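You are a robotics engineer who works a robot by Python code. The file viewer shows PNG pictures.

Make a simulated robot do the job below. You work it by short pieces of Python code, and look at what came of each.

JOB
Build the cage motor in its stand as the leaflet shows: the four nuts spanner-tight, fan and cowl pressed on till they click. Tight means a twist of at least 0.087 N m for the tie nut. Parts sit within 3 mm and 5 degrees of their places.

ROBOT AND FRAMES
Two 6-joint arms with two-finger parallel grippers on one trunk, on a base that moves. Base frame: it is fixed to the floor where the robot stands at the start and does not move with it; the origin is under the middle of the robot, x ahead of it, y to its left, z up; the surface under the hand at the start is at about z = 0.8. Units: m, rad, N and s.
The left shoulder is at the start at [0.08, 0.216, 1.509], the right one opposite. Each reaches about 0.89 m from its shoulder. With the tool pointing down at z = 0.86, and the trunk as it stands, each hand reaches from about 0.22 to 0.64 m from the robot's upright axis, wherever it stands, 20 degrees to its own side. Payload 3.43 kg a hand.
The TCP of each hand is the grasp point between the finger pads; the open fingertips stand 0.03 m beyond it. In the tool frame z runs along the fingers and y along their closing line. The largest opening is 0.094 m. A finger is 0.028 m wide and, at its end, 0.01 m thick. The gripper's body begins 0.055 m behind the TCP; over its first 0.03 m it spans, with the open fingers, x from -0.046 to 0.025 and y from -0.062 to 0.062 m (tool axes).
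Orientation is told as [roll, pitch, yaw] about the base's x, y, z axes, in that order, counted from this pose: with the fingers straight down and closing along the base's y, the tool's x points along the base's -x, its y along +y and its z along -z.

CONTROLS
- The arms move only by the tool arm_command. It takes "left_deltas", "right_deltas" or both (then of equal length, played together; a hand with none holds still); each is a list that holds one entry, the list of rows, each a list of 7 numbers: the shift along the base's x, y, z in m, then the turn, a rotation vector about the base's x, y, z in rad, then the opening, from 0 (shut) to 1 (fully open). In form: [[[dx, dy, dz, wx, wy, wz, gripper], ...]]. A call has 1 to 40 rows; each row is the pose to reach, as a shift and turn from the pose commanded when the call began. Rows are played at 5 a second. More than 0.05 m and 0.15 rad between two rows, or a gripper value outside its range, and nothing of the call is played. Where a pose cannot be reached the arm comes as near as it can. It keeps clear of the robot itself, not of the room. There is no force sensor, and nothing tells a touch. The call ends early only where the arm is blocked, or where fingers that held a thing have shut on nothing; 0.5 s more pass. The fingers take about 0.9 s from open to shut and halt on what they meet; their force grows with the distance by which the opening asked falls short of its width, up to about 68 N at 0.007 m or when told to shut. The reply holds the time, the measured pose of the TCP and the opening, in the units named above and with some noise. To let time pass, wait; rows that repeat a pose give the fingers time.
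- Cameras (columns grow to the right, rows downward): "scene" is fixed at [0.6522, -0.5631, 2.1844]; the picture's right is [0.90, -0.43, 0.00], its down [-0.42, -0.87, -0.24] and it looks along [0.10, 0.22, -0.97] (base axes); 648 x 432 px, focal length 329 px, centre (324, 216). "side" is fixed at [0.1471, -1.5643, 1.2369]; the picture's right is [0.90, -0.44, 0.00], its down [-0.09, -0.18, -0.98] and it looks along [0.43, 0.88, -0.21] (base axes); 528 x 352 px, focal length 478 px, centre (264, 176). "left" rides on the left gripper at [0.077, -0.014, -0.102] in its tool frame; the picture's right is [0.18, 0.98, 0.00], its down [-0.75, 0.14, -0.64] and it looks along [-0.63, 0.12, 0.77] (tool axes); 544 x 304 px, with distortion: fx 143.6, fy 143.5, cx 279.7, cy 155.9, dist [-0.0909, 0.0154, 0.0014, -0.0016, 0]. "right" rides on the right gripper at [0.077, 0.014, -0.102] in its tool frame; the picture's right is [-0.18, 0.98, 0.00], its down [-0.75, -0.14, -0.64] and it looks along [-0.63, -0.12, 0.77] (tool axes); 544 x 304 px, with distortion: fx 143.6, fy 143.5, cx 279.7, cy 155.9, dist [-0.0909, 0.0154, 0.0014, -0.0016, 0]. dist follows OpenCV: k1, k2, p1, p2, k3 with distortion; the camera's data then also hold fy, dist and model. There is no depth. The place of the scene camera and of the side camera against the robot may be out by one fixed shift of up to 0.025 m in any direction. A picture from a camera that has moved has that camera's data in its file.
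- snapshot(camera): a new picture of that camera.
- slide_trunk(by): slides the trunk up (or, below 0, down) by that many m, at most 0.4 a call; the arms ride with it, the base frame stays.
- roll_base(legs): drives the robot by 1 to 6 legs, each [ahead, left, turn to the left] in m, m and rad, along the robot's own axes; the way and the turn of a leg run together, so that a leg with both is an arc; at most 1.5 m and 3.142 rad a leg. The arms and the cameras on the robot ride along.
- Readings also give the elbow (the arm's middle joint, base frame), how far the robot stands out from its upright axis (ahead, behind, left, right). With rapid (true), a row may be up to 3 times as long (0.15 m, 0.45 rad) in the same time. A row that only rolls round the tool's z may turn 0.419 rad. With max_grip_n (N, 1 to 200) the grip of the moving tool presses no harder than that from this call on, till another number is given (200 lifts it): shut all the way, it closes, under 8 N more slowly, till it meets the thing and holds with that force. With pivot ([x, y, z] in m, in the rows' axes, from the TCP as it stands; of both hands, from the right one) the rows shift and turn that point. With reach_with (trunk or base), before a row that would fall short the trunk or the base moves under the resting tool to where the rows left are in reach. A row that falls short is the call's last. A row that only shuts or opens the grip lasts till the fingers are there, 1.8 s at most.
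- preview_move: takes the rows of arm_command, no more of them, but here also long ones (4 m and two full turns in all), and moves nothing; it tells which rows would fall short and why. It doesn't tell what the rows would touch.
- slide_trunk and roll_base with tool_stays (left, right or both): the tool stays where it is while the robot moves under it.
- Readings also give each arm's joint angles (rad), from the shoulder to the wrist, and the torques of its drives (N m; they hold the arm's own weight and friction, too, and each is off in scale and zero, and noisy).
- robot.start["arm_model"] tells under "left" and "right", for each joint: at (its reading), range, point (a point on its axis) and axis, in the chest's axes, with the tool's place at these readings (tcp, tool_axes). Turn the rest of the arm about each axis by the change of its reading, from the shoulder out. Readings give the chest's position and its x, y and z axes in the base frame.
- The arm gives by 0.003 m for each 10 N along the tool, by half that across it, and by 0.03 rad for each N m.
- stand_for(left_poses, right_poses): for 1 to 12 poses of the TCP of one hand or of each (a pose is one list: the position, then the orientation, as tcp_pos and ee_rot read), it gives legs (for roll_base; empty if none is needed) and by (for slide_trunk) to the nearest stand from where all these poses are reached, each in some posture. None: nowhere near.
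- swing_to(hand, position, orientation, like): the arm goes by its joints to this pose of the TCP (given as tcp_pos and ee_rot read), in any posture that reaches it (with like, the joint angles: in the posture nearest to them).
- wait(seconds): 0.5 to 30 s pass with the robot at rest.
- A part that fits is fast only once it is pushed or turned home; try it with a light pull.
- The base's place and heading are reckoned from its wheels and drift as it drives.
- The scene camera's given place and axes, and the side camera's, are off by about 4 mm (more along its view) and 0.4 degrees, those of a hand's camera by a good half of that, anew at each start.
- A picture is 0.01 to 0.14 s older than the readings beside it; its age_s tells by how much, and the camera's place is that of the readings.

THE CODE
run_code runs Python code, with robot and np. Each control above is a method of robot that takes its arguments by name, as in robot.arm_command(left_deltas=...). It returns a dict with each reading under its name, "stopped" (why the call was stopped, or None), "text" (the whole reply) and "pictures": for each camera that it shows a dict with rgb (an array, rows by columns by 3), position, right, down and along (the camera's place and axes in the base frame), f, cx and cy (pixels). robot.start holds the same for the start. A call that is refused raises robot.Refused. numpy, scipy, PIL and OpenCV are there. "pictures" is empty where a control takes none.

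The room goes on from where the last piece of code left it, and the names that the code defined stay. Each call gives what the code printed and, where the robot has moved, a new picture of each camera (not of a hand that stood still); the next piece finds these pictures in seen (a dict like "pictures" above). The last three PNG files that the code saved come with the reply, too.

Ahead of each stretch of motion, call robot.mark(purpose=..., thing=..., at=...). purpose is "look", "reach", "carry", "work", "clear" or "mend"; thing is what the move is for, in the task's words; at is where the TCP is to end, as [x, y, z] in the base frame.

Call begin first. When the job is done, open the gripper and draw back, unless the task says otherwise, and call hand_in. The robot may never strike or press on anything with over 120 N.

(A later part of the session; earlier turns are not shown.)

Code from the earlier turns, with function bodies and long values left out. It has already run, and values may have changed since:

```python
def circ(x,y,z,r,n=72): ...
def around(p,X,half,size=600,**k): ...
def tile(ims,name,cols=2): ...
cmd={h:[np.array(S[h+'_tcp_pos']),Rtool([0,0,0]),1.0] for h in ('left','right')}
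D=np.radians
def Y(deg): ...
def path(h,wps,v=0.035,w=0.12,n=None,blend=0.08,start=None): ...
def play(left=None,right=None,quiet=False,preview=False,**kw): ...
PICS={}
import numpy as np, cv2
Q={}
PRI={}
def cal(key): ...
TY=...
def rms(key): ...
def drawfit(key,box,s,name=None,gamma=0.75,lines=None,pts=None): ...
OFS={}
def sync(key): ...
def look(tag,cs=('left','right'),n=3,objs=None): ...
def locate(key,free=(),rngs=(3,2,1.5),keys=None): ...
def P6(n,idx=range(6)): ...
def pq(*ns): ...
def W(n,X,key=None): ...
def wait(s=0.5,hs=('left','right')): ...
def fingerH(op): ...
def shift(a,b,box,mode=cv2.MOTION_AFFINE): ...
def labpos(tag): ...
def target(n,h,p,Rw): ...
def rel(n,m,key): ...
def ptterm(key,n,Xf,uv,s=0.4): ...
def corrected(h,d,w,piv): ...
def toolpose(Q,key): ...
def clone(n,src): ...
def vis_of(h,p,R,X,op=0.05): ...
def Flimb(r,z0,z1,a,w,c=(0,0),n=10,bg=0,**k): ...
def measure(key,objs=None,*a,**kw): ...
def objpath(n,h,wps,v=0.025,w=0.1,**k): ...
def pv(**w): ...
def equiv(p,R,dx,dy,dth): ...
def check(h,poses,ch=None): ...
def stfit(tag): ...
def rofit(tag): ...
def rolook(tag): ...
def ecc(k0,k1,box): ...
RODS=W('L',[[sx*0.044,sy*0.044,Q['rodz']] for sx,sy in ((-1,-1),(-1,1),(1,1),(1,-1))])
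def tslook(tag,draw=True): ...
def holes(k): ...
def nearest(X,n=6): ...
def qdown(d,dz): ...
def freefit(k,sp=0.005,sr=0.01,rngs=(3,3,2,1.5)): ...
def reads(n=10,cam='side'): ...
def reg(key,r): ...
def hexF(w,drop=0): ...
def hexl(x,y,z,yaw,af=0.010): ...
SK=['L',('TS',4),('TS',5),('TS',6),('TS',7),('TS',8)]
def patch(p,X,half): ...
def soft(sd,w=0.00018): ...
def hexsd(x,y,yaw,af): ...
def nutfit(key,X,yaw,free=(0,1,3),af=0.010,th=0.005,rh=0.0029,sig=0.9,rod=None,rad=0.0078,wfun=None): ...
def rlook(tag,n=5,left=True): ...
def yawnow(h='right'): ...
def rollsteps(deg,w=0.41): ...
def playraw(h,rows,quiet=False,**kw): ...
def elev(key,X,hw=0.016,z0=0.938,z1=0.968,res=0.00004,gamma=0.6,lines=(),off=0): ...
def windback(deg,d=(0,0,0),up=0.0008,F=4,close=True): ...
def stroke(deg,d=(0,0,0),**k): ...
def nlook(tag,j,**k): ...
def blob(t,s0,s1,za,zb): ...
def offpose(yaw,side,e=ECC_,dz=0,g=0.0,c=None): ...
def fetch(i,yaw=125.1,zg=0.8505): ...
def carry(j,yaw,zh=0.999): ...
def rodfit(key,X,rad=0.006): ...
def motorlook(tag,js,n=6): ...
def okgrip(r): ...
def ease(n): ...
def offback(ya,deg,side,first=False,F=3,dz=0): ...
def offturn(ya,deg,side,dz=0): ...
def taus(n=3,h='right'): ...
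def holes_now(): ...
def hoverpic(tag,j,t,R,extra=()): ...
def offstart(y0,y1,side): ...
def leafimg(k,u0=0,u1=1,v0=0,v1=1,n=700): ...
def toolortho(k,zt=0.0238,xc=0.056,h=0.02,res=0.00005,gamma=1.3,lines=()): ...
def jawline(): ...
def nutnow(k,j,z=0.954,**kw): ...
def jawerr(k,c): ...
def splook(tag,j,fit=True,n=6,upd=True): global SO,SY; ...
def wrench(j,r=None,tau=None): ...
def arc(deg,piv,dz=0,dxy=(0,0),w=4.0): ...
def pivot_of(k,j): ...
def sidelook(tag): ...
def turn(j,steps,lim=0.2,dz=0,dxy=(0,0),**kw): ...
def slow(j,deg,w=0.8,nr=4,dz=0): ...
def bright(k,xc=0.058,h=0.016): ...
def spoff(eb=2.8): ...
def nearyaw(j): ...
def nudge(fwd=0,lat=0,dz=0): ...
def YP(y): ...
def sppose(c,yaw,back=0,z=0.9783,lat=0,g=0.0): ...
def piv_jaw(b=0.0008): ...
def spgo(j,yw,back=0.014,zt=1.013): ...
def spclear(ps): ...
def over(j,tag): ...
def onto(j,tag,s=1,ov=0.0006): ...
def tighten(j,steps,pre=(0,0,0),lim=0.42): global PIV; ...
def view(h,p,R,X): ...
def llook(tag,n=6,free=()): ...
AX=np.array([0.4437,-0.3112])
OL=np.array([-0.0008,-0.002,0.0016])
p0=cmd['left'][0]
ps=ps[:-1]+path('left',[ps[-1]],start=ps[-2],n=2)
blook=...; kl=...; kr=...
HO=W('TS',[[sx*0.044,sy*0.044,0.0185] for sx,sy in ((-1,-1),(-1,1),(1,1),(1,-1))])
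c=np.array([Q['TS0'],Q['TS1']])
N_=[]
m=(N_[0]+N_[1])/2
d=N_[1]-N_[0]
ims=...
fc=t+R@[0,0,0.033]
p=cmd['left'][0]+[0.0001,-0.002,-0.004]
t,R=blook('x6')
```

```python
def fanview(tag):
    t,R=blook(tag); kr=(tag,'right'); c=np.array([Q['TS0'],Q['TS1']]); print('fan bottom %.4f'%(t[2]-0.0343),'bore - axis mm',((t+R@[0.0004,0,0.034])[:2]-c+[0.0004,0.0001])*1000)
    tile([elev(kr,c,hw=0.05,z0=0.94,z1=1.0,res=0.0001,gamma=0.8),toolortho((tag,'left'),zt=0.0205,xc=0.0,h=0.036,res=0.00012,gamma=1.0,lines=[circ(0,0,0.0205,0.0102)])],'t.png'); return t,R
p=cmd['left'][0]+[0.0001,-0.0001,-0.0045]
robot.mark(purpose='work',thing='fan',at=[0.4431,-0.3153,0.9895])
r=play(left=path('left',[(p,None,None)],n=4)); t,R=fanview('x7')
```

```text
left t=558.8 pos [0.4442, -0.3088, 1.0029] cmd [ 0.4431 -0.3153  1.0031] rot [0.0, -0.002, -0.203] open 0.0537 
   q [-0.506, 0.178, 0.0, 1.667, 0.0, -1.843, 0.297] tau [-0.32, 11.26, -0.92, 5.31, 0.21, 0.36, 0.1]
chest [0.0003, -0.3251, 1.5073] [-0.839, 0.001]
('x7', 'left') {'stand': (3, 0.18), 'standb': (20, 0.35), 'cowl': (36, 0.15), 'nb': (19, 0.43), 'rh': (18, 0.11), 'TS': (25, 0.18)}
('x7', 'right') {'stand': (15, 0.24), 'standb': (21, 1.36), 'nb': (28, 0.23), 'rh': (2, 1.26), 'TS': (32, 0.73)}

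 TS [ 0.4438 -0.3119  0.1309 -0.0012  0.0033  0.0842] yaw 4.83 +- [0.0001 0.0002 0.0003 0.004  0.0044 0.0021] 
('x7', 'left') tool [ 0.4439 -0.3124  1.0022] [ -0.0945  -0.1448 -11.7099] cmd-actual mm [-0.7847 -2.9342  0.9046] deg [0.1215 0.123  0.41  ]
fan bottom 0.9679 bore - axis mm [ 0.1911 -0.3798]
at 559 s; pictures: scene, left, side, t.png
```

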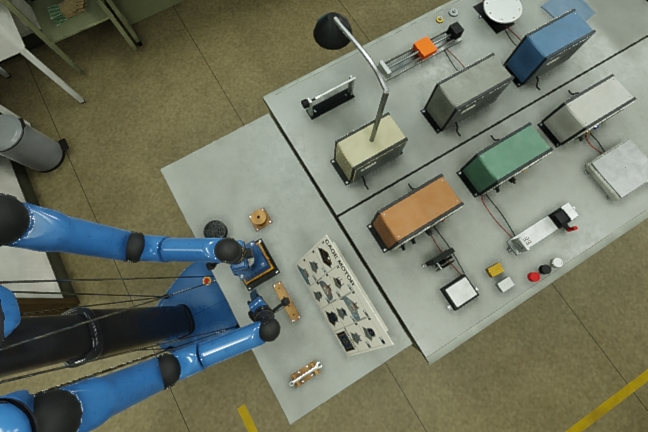

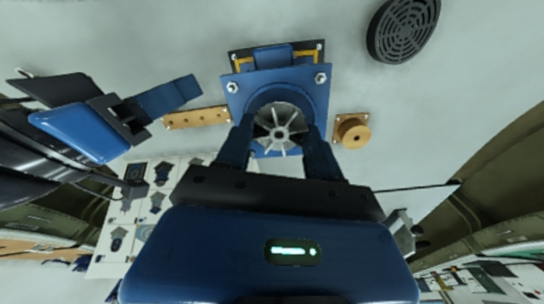

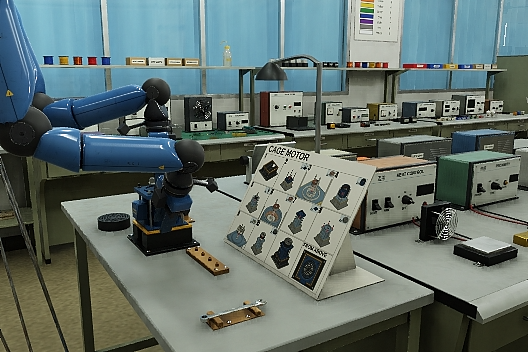

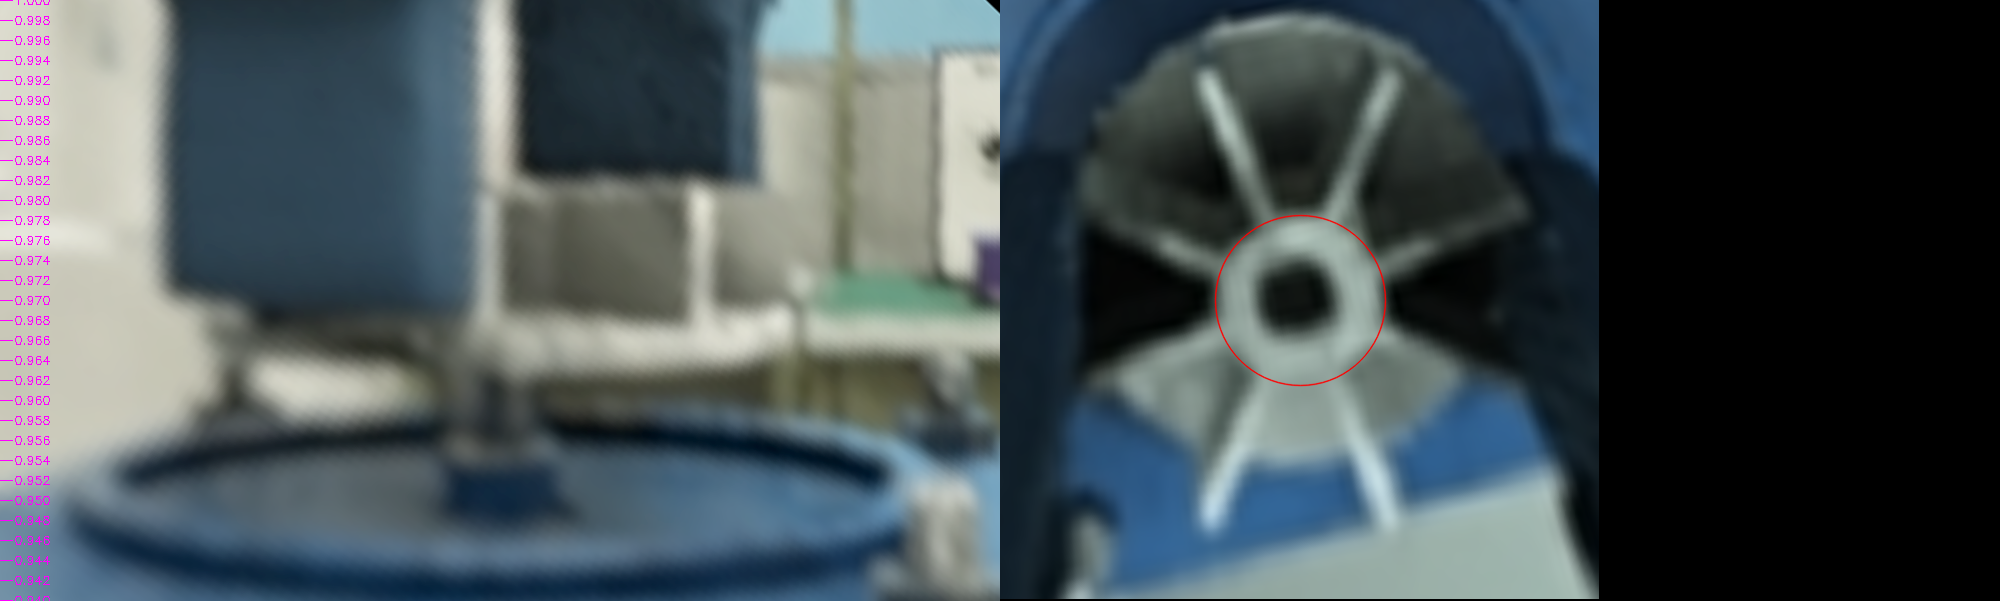

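```python
p=cmd['left'][0].copy(); p[2]=0.998
r=play(left=path('left',[(p,None,None)],n=3))
if r['left_joint torques'][3]>3.5:
    p=p.copy(); p[2]=0.9915; r=play(left=path('left',[(p,None,None)],n=4))
t,R=fanview('x8')
```

```text
left t=559.6 pos [0.4434, -0.3095, 0.9975] cmd [ 0.4431 -0.3153  0.998 ] rot [0.0, 0.0, -0.203] open 0.0537 
   q [-0.504, 0.176, 0.0, 1.649, 0.0, -1.826, 0.297] tau [-0.1, 10.67, -0.68, 6.27, 0.25, 0.3, 0.09]
chest [0.0003, -0.3249, 1.5073] [-0.839, 0.001]
left t=560.7 pos [0.4449, -0.3096, 0.9914] cmd [ 0.4431 -0.3153  0.9915] rot [-0.001, -0.002, -0.203] open 0.0537 
   q [-0.503, 0.175, 0.0, 1.637, 0.002, -1.81, 0.293] tau [1.07, 10.61, -0.43, 4.63, -0.03, 0.43, 0.03]
chest [-0.0001, -0.3256, 1.508] [-0.839, 0.001]
('x8', 'left') {'stand': (3, 0.32), 'standb': (20, 0.25), 'cowl': (34, 0.18), 'nb': (18, 0.55), 'rh': (17, 0.19), 'TS': (24, 0.25)}
('x8', 'right') {'stand': (15, 0.24), 'standb': (21, 1.41), 'nb': (28, 0.16), 'rh': (2, 1.28), 'TS': (26, 0.69)}

 TS [ 0.4438 -0.3118  0.1309 -0.0012  0.0033  0.0847] yaw 4.85 +- [0.0001 0.0002 0.0003 0.004  0.0044 0.0021] 
('x8', 'left') tool [ 0.4446 -0.3119  0.9919] [ -0.1942  -0.0962 -11.6417] cmd-actual mm [-1.4615 -3.3874 -0.4439] deg [0.2094 0.0557 0.3418]
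fan bottom 0.9576 bore - axis mm [ 0.7631 -0.0556]
at 561 s; pictures: scene, left, side, t.png
```

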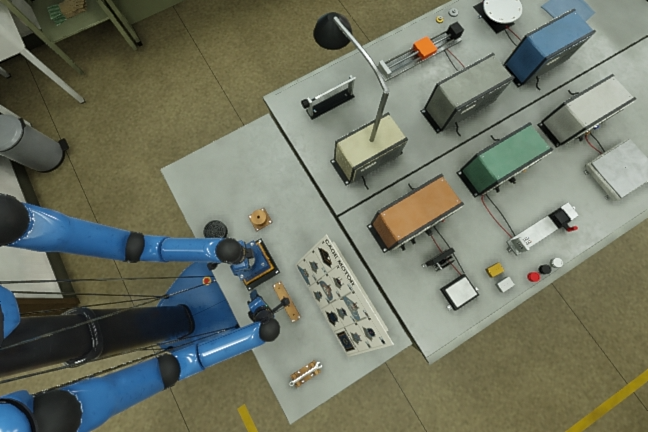

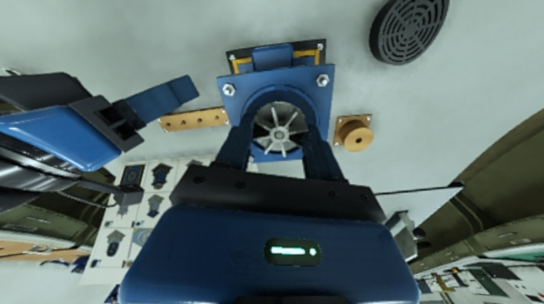

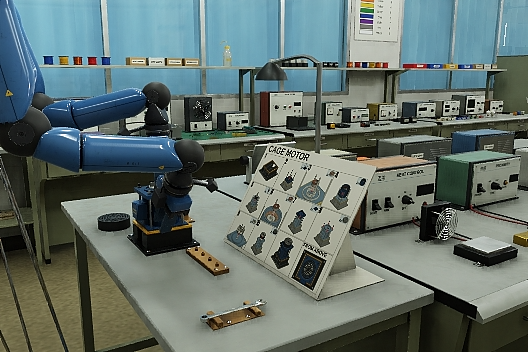

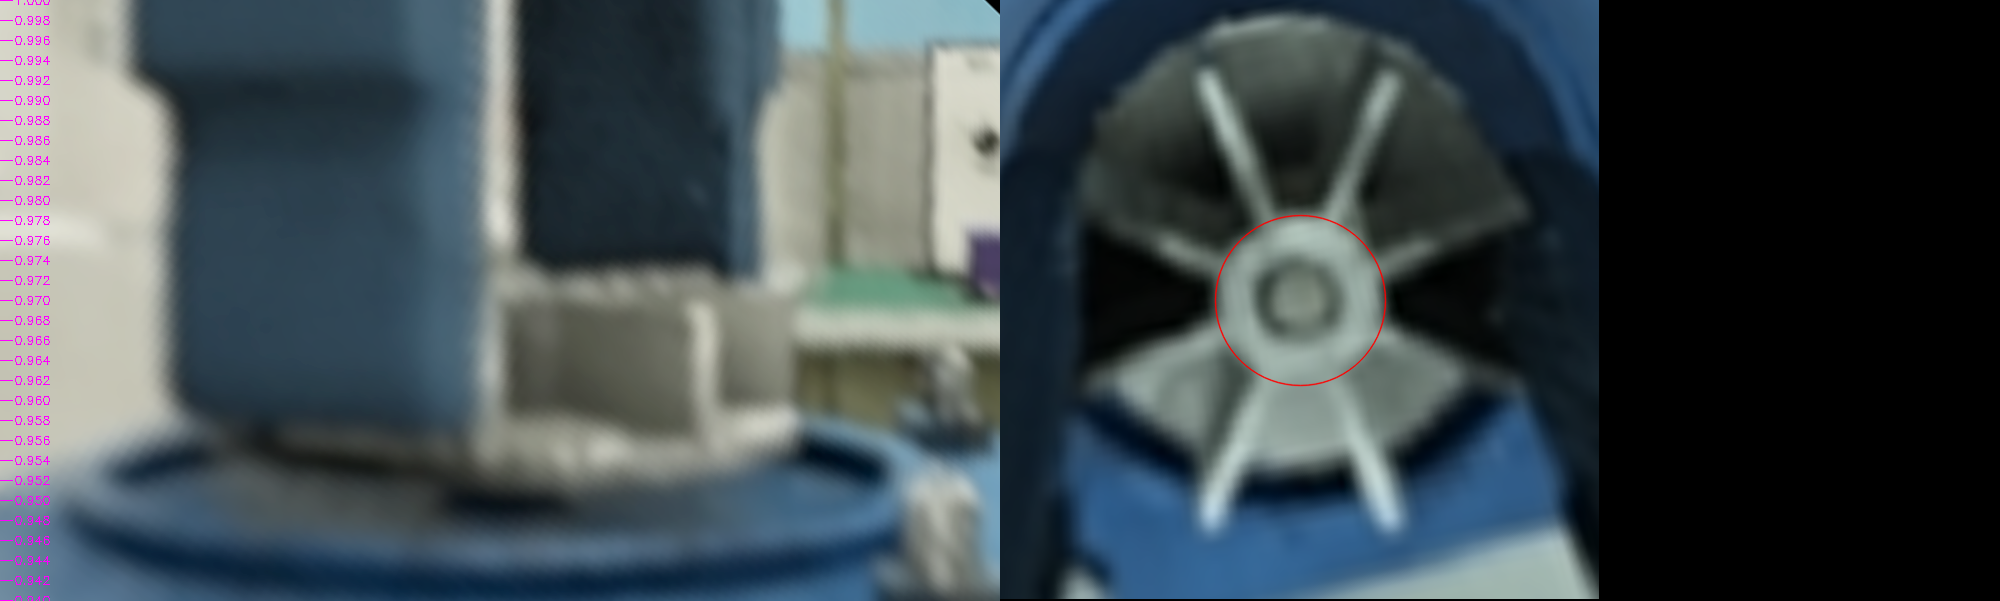

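```python
p=cmd['left'][0]+[-0.0004,0,-0.007]
r=play(left=path('left',[(p,None,None)],n=5)); t,R=fanview('x9')
```

```text
left t=562.0 pos [0.4449, -0.3097, 0.9914] cmd [ 0.4427 -0.3153  0.9845] rot [-0.001, -0.002, -0.203] open 0.0537 
   q [-0.501, 0.178, 0.0, 1.63, 0.002, -1.808, 0.293] tau [-0.38, 5.33, -0.66, 1.65, 0.12, 0.95, 0.09]
chest [-0.0034, -0.3246, 1.5083] [-0.839, 0.001]
('x9', 'left') {'stand': (4, 0.45), 'standb': (20, 0.23), 'cowl': (34, 0.17), 'nb': (18, 0.53), 'rh': (17, 0.31), 'TS': (24, 0.26)}
('x9', 'right') {'stand': (15, 0.36), 'standb': (20, 0.98), 'nb': (28, 0.3), 'rh': (2, 1.06), 'TS': (27, 0.42)}

 TS [ 0.444  -0.3117  0.1309 -0.0012  0.0033  0.0839] yaw 4.81 +- [0.0001 0.0002 0.0003 0.004  0.0044 0.0021] 
('x9', 'left') tool [ 0.4446 -0.3119  0.992 ] [ -0.1841  -0.128  -11.6274] cmd-actual mm [-1.9212 -3.3708 -7.4667] deg [0.2058 0.0888 0.3276]
fan bottom 0.9577 bore - axis mm [ 0.6499 -0.1423]
at 562 s; pictures: scene, side, t.png
```

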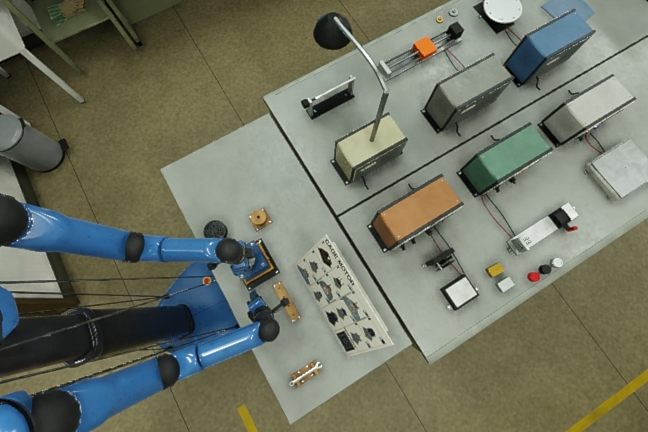

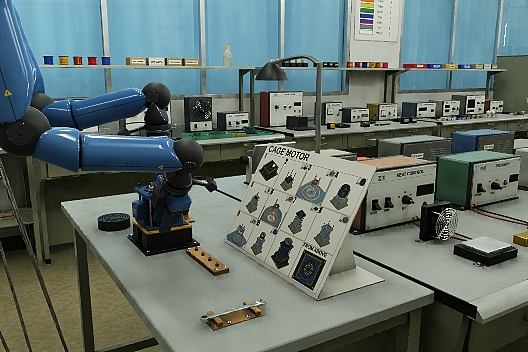

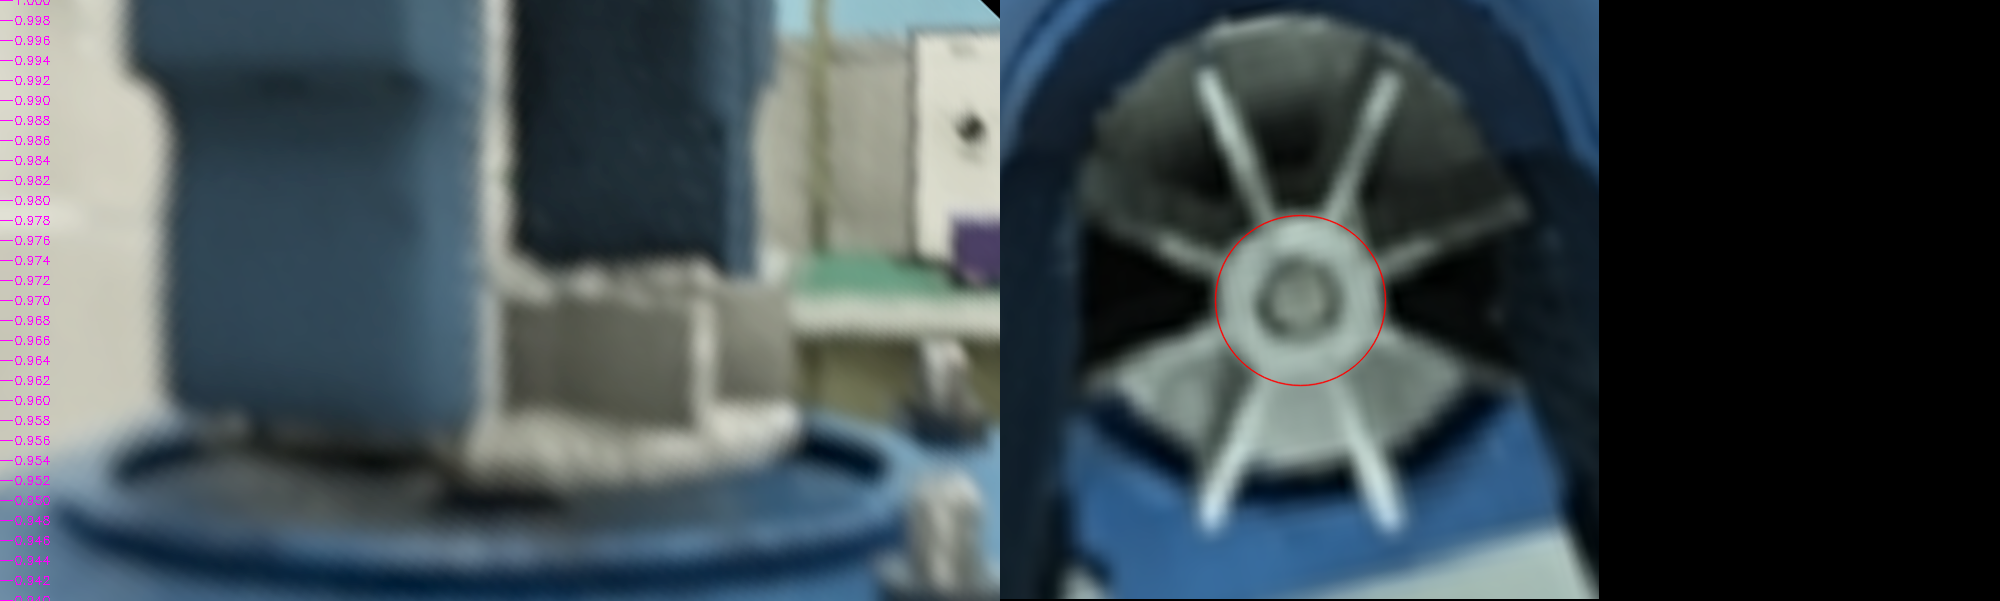

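```python
p=cmd['left'][0]+[0,0,-0.009]
r=play(left=path('left',[(p,None,None)],n=5)); t,R=fanview('x10')
```

```text
left t=563.1 pos [0.4448, -0.3098, 0.9911] cmd [ 0.4427 -0.3153  0.9755] rot [0.0, -0.01, -0.2] open 0.0538 
   q [-0.503, 0.178, 0.0, 1.627, -0.003, -1.798, 0.295] tau [-1.58, -2.99, -0.43, -5.06, 1.03, 1.32, 0.08]
chest [-0.0047, -0.3251, 1.5085] [-0.839, 0.001]
('x10', 'left') {'stand': (4, 0.28), 'standb': (20, 0.27), 'cowl': (34, 0.19), 'nb': (18, 0.44), 'rh': (17, 0.48), 'TS': (24, 0.43)}
('x10', 'right') {'stand': (14, 0.32), 'standb': (19, 1.27), 'nb': (28, 0.22), 'rh': (2, 0.8), 'TS': (24, 0.57)}

 TS [ 0.4436 -0.312   0.1309 -0.0012  0.0033  0.0833] yaw 4.78 +- [0.0001 0.0002 0.0003 0.004  0.0044 0.002 ] 
('x10', 'left') tool [ 0.4442 -0.3123  0.9915] [ -0.0257  -0.6134 -11.5948] cmd-actual mm [ -1.4895  -3.0277 -16.0403] deg [0.1469 0.5961 0.2949]
fan bottom 0.9572 bore - axis mm [ 0.9237 -0.2043]
at 563 s; pictures: scene, side, t.png
```

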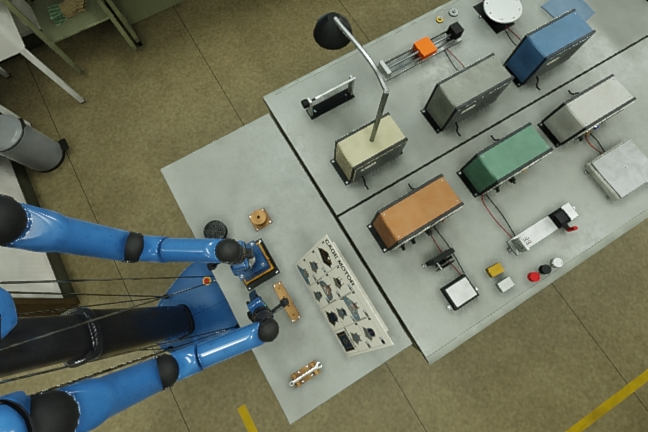

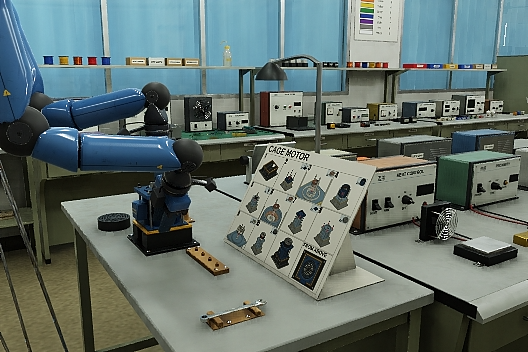

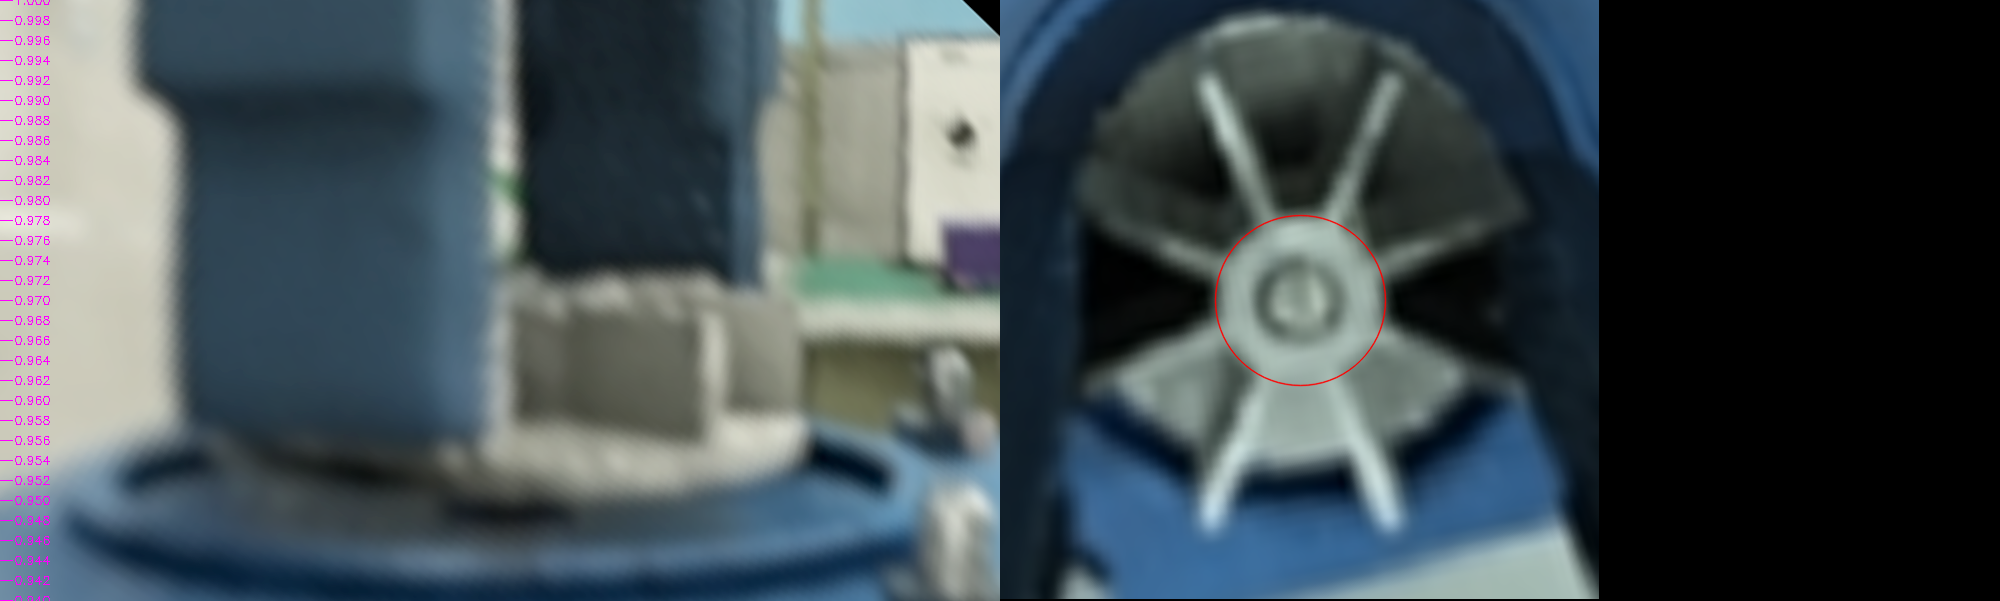

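```python
p=cmd['left'][0].copy(); p[2]=0.9965
r=play(left=path('left',[(p,None,None)],n=7)); t,R=fanview('x11')
```

```text
left t=564.6 pos [0.445, -0.3097, 0.9912] cmd [ 0.4427 -0.3153  0.9965] rot [0.001, -0.004, -0.203] open 0.0537 
   q [-0.504, 0.169, 0.0, 1.646, -0.002, -1.812, 0.297] tau [0.63, 14.02, -0.43, 8.47, 0.25, -0.23, 0.02]
chest [0.0007, -0.3256, 1.5073] [-0.839, 0.001]
('x11', 'left') {'stand': (4, 0.36), 'standb': (20, 0.21), 'cowl': (34, 0.19), 'nb': (18, 0.34), 'rh': (17, 0.27), 'TS': (24, 0.38)}
('x11', 'right') {'stand': (15, 0.19), 'standb': (21, 1.25), 'nb': (28, 0.29), 'rh': (2, 1.27), 'TS': (27, 0.52)}

 TS [ 0.4441 -0.312   0.1309 -0.0012  0.0033  0.0845] yaw 4.84 +- [0.0001 0.0002 0.0003 0.004  0.0044 0.0021] 
('x11', 'left') tool [ 0.4448 -0.3122  0.9917] [ -0.0466  -0.1082 -11.7048] cmd-actual mm [-2.0729 -3.0588  4.7968] deg [0.0672 0.0968 0.4049]
fan bottom 0.9574 bore - axis mm [ 0.7593 -0.0908]
at 565 s; pictures: scene, right, side, t.png
```

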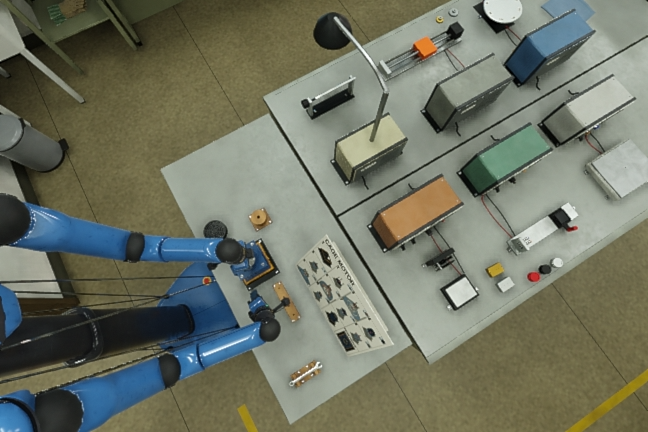

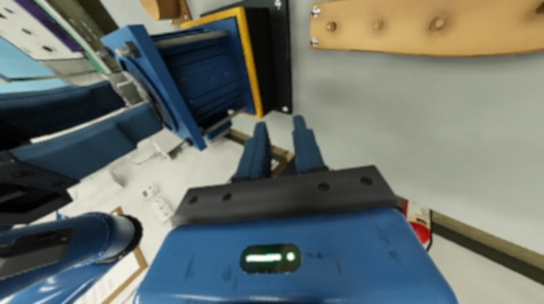

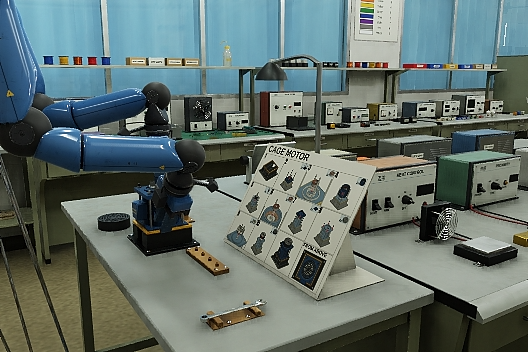

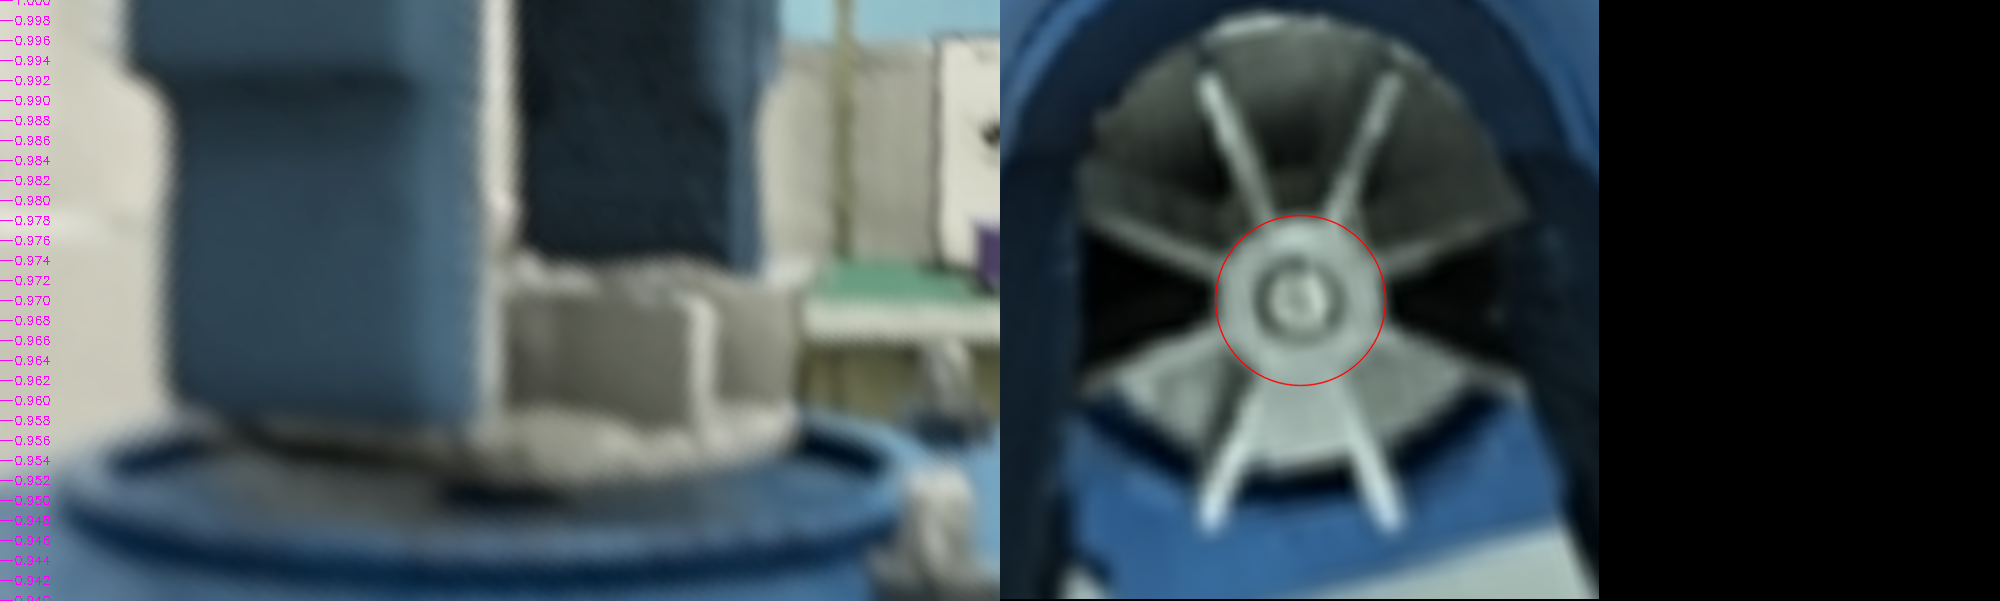

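```python
print({k:round(v,5) for k,v in Q.items() if k.startswith('cw') or k.startswith('cowl') or k.startswith('co')})
print({k:(v if k!='F' else len(v)) for k,v in TY['cowl'].items()})
CW=np.array([0.3468,-0.1142,0.8004]); nn=nearest(CW+[0,0,0.02],8)
for o in nn: print(o)
ims=[elev(o[1],CW,hw=0.058,z0=0.76,z1=0.88,res=0.00024,gamma=0.5) if False else around(cal(o[1]),CW+[0,0,0.015],60,480,gamma=0.55) for o in nn]
tile(ims,'t.png',4)
```

```text
{'co': np.float64(0.04759), 'cowl0': np.float64(0.34683), 'cowl1': np.float64(-0.11423), 'cowl2': np.float64(-0.0), 'cowl3': np.float64(0.0), 'cowl4': np.float64(0.0), 'cowl5': np.float64(0.0)}
{'F': 1, 'H': [array([[ 0.046 ,  0.    ,  0.    ],
       [ 0.0425,  0.0176,  0.    ],
       [ 0.0325,  0.0325,  0.    ],
       [ 0.0176,  0.0425,  0.    ],
       [ 0.    ,  0.046 ,  0.    ],
       [-0.0176,  0.0425,  0.    ],
       [-0.0325,  0.0325,  0.    ],
       [-0.0425,  0.0176,  0.    ],
       [-0.046 ,  0.    ,  0.    ],
       [-0.0425, -0.0176,  0.    ],
       [-0.0325, -0.0325,  0.    ],
       [-0.0176, -0.0425,  0.    ],
       [-0.    , -0.046 ,  0.    ],
       [ 0.0176, -0.0425,  0.    ],
       [ 0.0325, -0.0325,  0.    ],
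       [ 0.0425, -0.0176,  0.    ],
       [ 0.046 , -0.    ,  0.    ],
       [ 0.046 ,  0.    ,  0.03  ],
       [ 0.0425,  0.0176,  0.03  ],
       [ 0.0325,  0.0325,  0.03  ],
       [ 0.0176,  0.0425,  0.03  ],
       [ 0.    ,  0.046 ,  0.03  ],
       [-0.0176,  0.0425,  0.03  ],
       [-0.0325,  0.0325,  0.03  ],
       [-0.0425,  0.0176,  0.03  ],
       [-0.046 ,  0.    ,  0.03  ],
       [-0.0425, -0.0176,  0.03  ],
       [-0.0325, -0.0325,  0.03  ],
       [-0.0176, -0.0425,  0.03  ],
       [-0.    , -0.046 ,  0.03  ],
       [ 0.0176, -0.0425,  0.03  ],
       [ 0.0325, -0.0325,  0.03  ],
       [ 0.0425, -0.0176,  0.03  ],
       [ 0.046 , -0.    ,  0.03  ]])], 'selfH': []}
(np.float64(0.284), ('s3', 'left'), array([424., 122.]), array([ 0.276, -0.344,  0.971]))
(np.float64(0.289), ('s2', 'left'), array([420., 118.]), array([ 0.278, -0.342,  0.985]))
(np.float64(0.294), ('n14', 'right'), array([191.,  23.]), array([ 0.437, -0.207,  1.084]))
(np.float64(0.296), ('n29', 'right'), array([186.,  43.]), array([ 0.449, -0.211,  1.081]))
(np.float64(0.304), ('n26', 'right'), array([185.,  63.]), array([ 0.459, -0.221,  1.081]))
(np.float64(0.315), ('m151', 'right'), array([162.,  12.]), array([ 0.499, -0.19 ,  1.086]))
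(np.float64(0.318), ('w26', 'right'), array([207., 117.]), array([ 0.417, -0.289,  1.076]))
(np.float64(0.32), ('w21', 'right'), array([407.,  26.]), array([ 0.461, -0.265,  1.078]))
at 565 s; pictures: t.png
```

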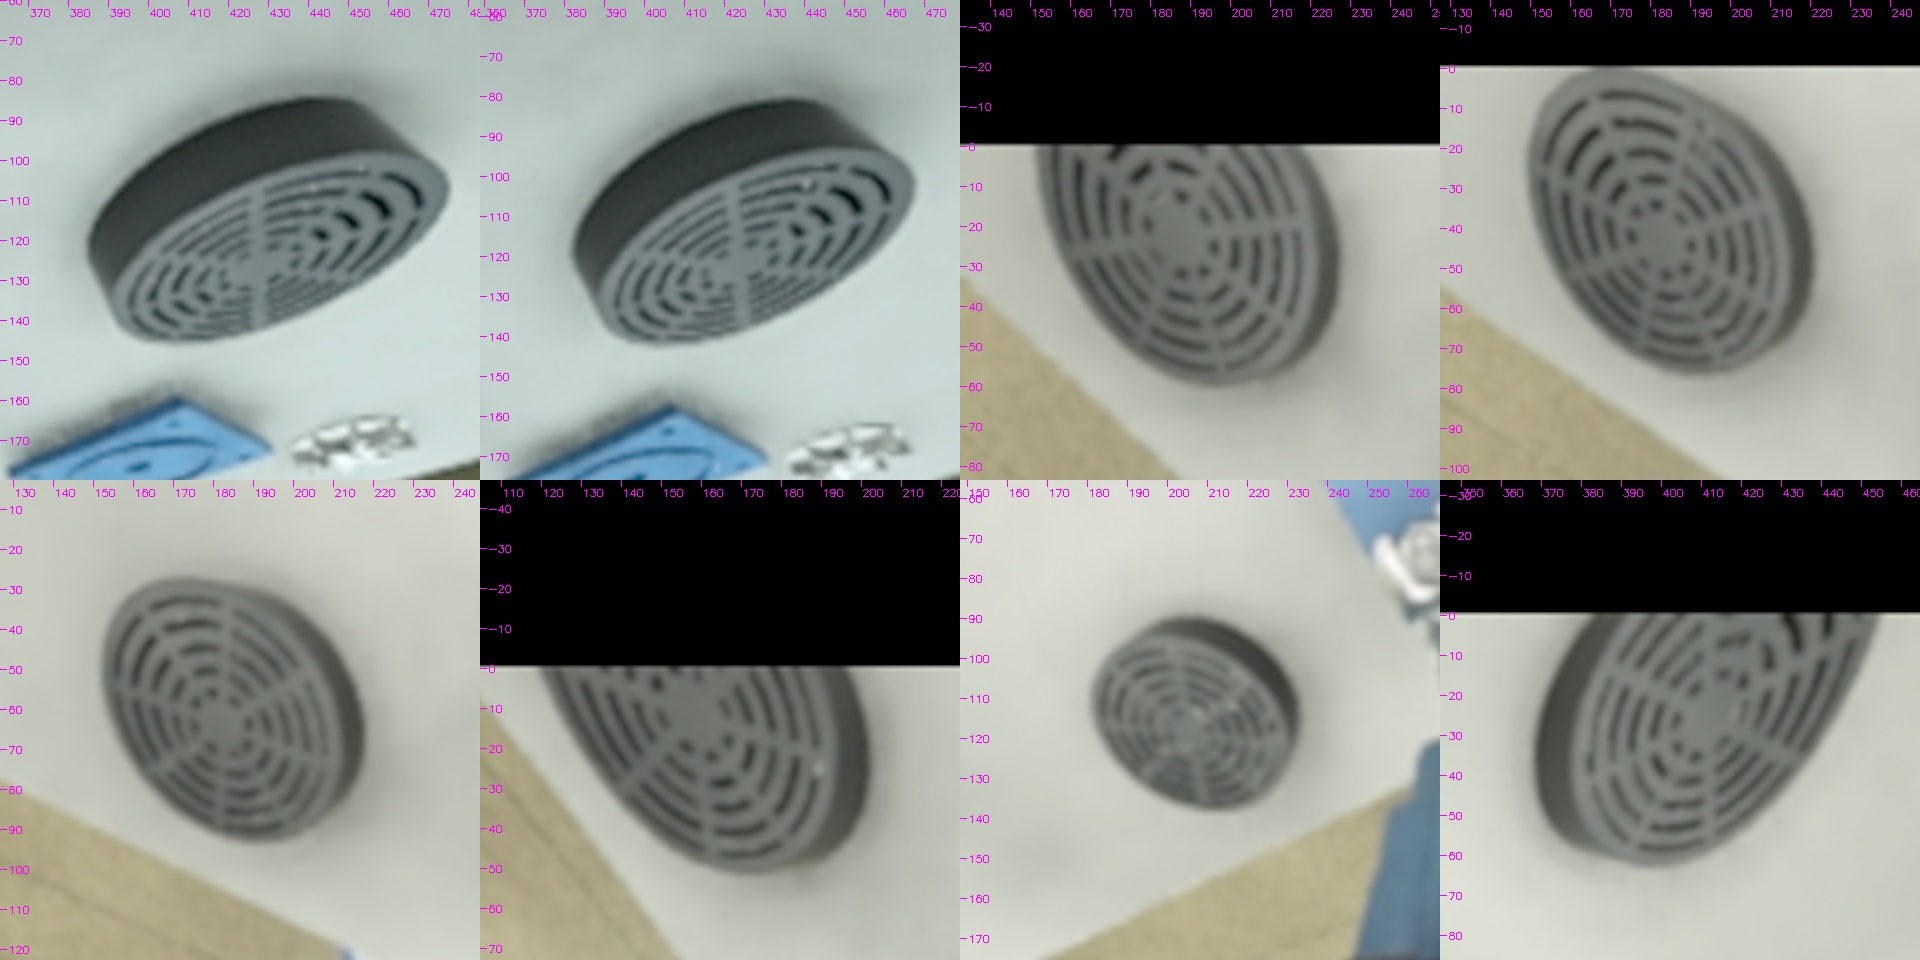

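```python
p=cmd['left'][0].copy(); p[2]=0.9935
robot.mark(purpose='clear',thing='fan',at=[float(p[0]),float(p[1]),1.02])
r=play(left=[(p,cmd['left'][1],0.0),(p,cmd['left'][1],0.74)])
YC=-40; dC=np.array([np.cos(D(YC)),np.sin(D(YC)),0]); ph=np.r_[CW[:2],0.868]+0.0295*dC+[-0.001,-0.0028,0.0015]
ps=path('left',[(p+[0,0.001,0.022],None,0.78),(np.array([0.425,-0.25,1.016]),Y(-20),0.9),(np.array([0.376,-0.15,1.0]),Y(-35),1.0),(ph+[0,0,0.07],Y(YC+0.35),1.0),(ph,None,1.0)],v=0.022)
if r['left_opening']>0.066 and check('left',ps):
    robot.mark(purpose='reach',thing='cowl',at=[float(x) for x in ph-[0,0,0.029]])
    r=play(left=ps); look('y1',('left','right'),8); kl=('y1','left'); kr=('y1','right')
    for k in (kl,kr): PICS[k]['skip']=SK+['S']
    locate(None,keys=[kl,kr],rngs=(3,2,1.5)); t,R=sync(kl); c=np.array([Q['TS0'],Q['TS1']]); print('cowl in tool',(CW-t)@R)
    tile([elev(kr,c,hw=0.05,z0=0.94,z1=0.985,res=0.00007,gamma=0.9)],'a.png',1)
    def cowlview(k,ztop,xc=0.026):
        t,R=toolpose(Q,k); o=PICS[k]['rd']['left_opening']/2; zt=t[2]-ztop
        F=[np.array([[0.014,s*(o+0.01),zt],[0.014,s*o,zt],[-0.014,s*o,zt]]) for s in (1,-1)]
        return toolortho(k,zt=zt,xc=xc,h=0.062,res=0.00014,gamma=0.6,lines=[(circ(*CW[:2],ztop,0.0476)-t)@R]+F)
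    tile([cowlview(kl,0.8284)],'t.png',1)
```

```text
left t=565.8 pos [0.4429, -0.3095, 0.9924] cmd [ 0.4427 -0.3153  0.9935] rot [0.001, -0.004, -0.203] open 0.0696 
   q [-0.506, 0.171, 0.0, 1.642, -0.002, -1.81, 0.297] tau [1.01, 11.98, -0.17, 5.97, -0.27, 0.09, 0.08]
chest [-0.0016, -0.3266, 1.51] [-0.839, 0.001]
left rows 18 max err 0.0 min margin 0.102 at 5 min elbow 1.62 last q [-0.0949 -0.1603  0.      1.6197 -0.     -1.4596 -0.6012]
left t=569.8 pos [0.3694, -0.1302, 0.8689] cmd [ 0.3684 -0.136   0.8695] rot [-0.005, -0.002, -0.691] open 0.0915 
   q [-0.073, -0.157, 0.0, 1.623, 0.003, -1.466, -0.623] tau [0.71, 5.05, -0.87, 6.49, -0.31, 0.23, 0.01]
chest [-0.0014, -0.3263, 1.5099] [-0.839, 0.001]
('y1', 'left') {'standb': (3, 0.25), 'cowl': (48, 0.14), 'rh': (2, 1.05), 'fing': (34, 0.21)}
('y1', 'right') {'stand': (15, 0.32), 'standb': (21, 1.36), 'nb': (28, 0.2), 'rh': (1, 1.99), 'TS': (22, 0.47)}
('y1', 'left') tool [ 0.3696 -0.1336  0.8681] [ -0.2198  -0.115  -39.5959] cmd-actual mm [-1.1748 -2.4096  1.3727] deg [ 0.2427 -0.0516 -0.0538]
cowl in tool [0.03   0.0007 0.0677]
at 570 s; pictures: scene, left, side, a.png, t.png
```

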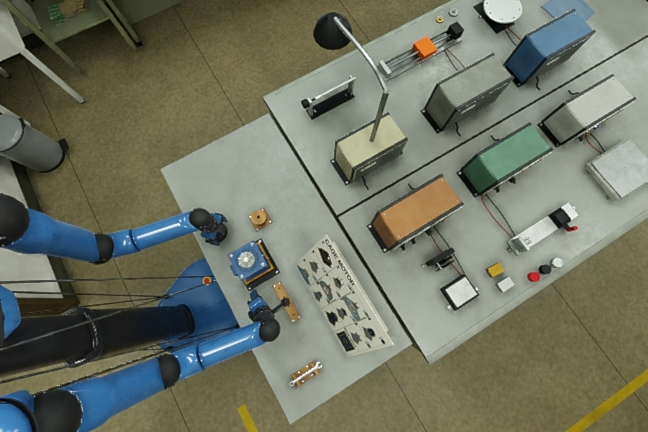

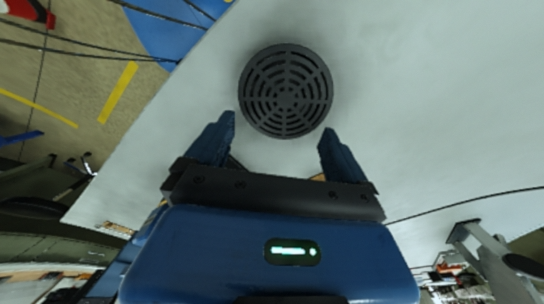

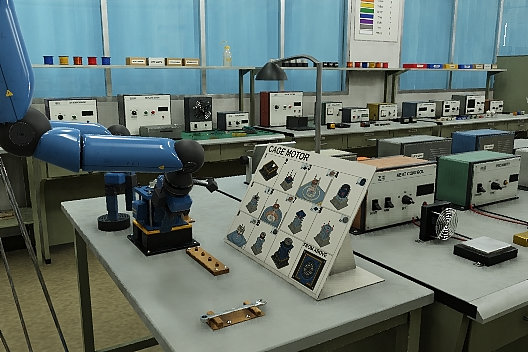

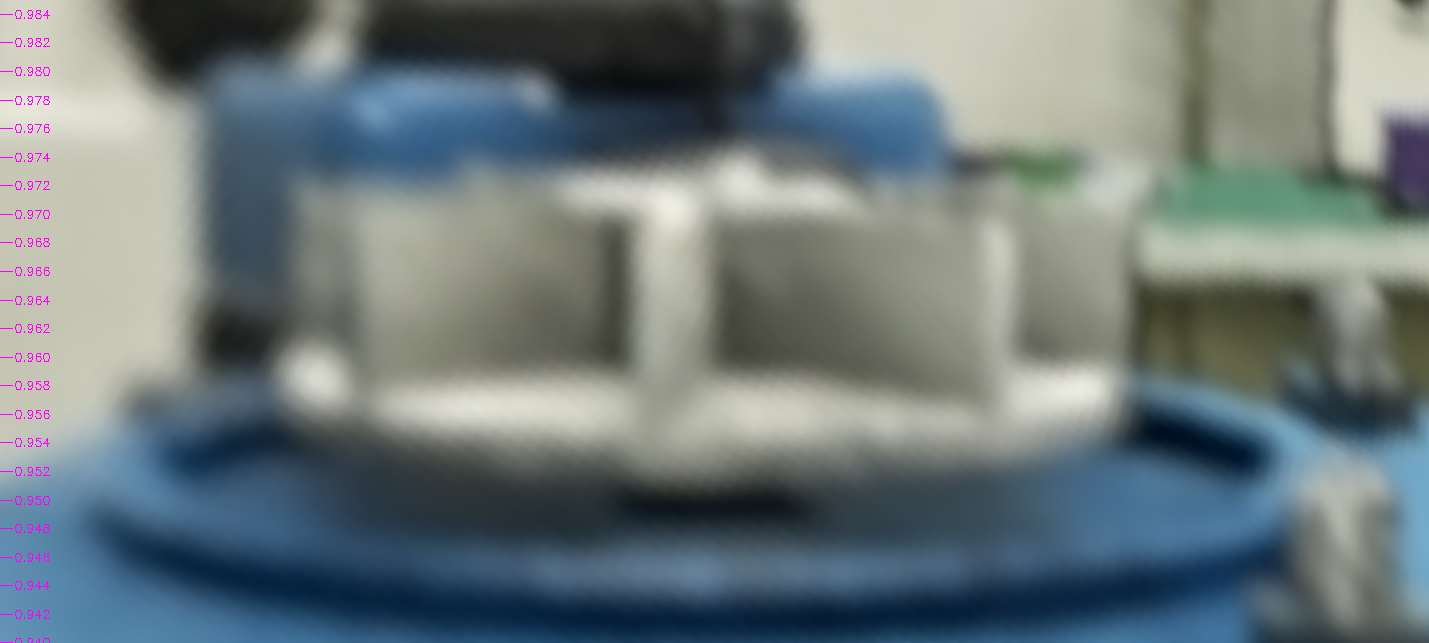

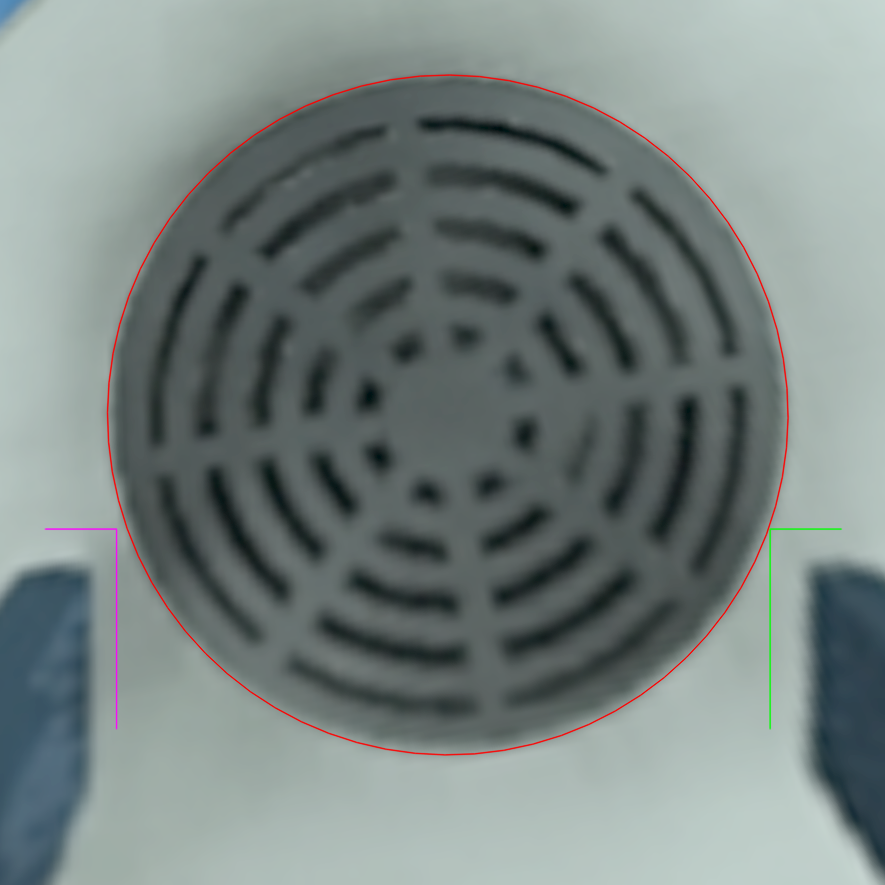

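```python
r=wait(0.5,('left',))
CW[:2]=(t+R@[0.0305,0.0008,0.0397])[:2]; nC=np.array([-dC[1],dC[0],0])
p=np.r_[CW[:2],0.8615]+0.027*dC+OFS['left']; ps=path('left',[(p,None,1.0)],n=5)
if r['left_opening']<0.093: ps=[(a,b,0.94 if i<1 else 1.0) for i,(a,b,g) in enumerate(ps)]
r=play(left=ps); t,R=llook('y2'); print('cowl in tool',(CW+[0,0,0.028]-t)@R); tile([cowlview(('y2','left'),0.8284)],'t.png',1)
```

```text
left t=570.3 pos [0.3696, -0.1302, 0.8686] cmd [ 0.3684 -0.136   0.8695] rot [-0.005, -0.002, -0.691] open 0.0915 
   q [-0.073, -0.155, 0.0, 1.621, 0.003, -1.466, -0.623] tau [1.36, 5.03, -0.46, 6.27, -0.36, 0.05, 0.0]
chest [-0.0015, -0.3263, 1.5099] [-0.839, 0.001]
left t=571.6 pos [0.3673, -0.1286, 0.8617] cmd [ 0.3661 -0.1334  0.8629] rot [-0.002, -0.001, -0.698] open 0.094 
   q [-0.066, -0.157, 0.0, 1.599, 0.003, -1.442, -0.637] tau [1.75, 5.18, -0.2, 6.08, -0.3, 0.26, 0.01]
chest [-0.0016, -0.3263, 1.5099] [-0.839, 0.001]
('y2', 'left') {'standb': (1, 0.16), 'cowl': (47, 0.19), 'fing': (34, 0.17)}
('y2', 'left') tool [ 0.3674 -0.1313  0.8608] [ -0.2082  -0.0628 -39.983 ] cmd-actual mm [-1.3157 -2.1301  2.059 ] deg [ 0.2001 -0.085   0.3331]
cowl in tool [0.0273 0.0002 0.0324]
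at 572 s; pictures: scene, left, side, t.png
```

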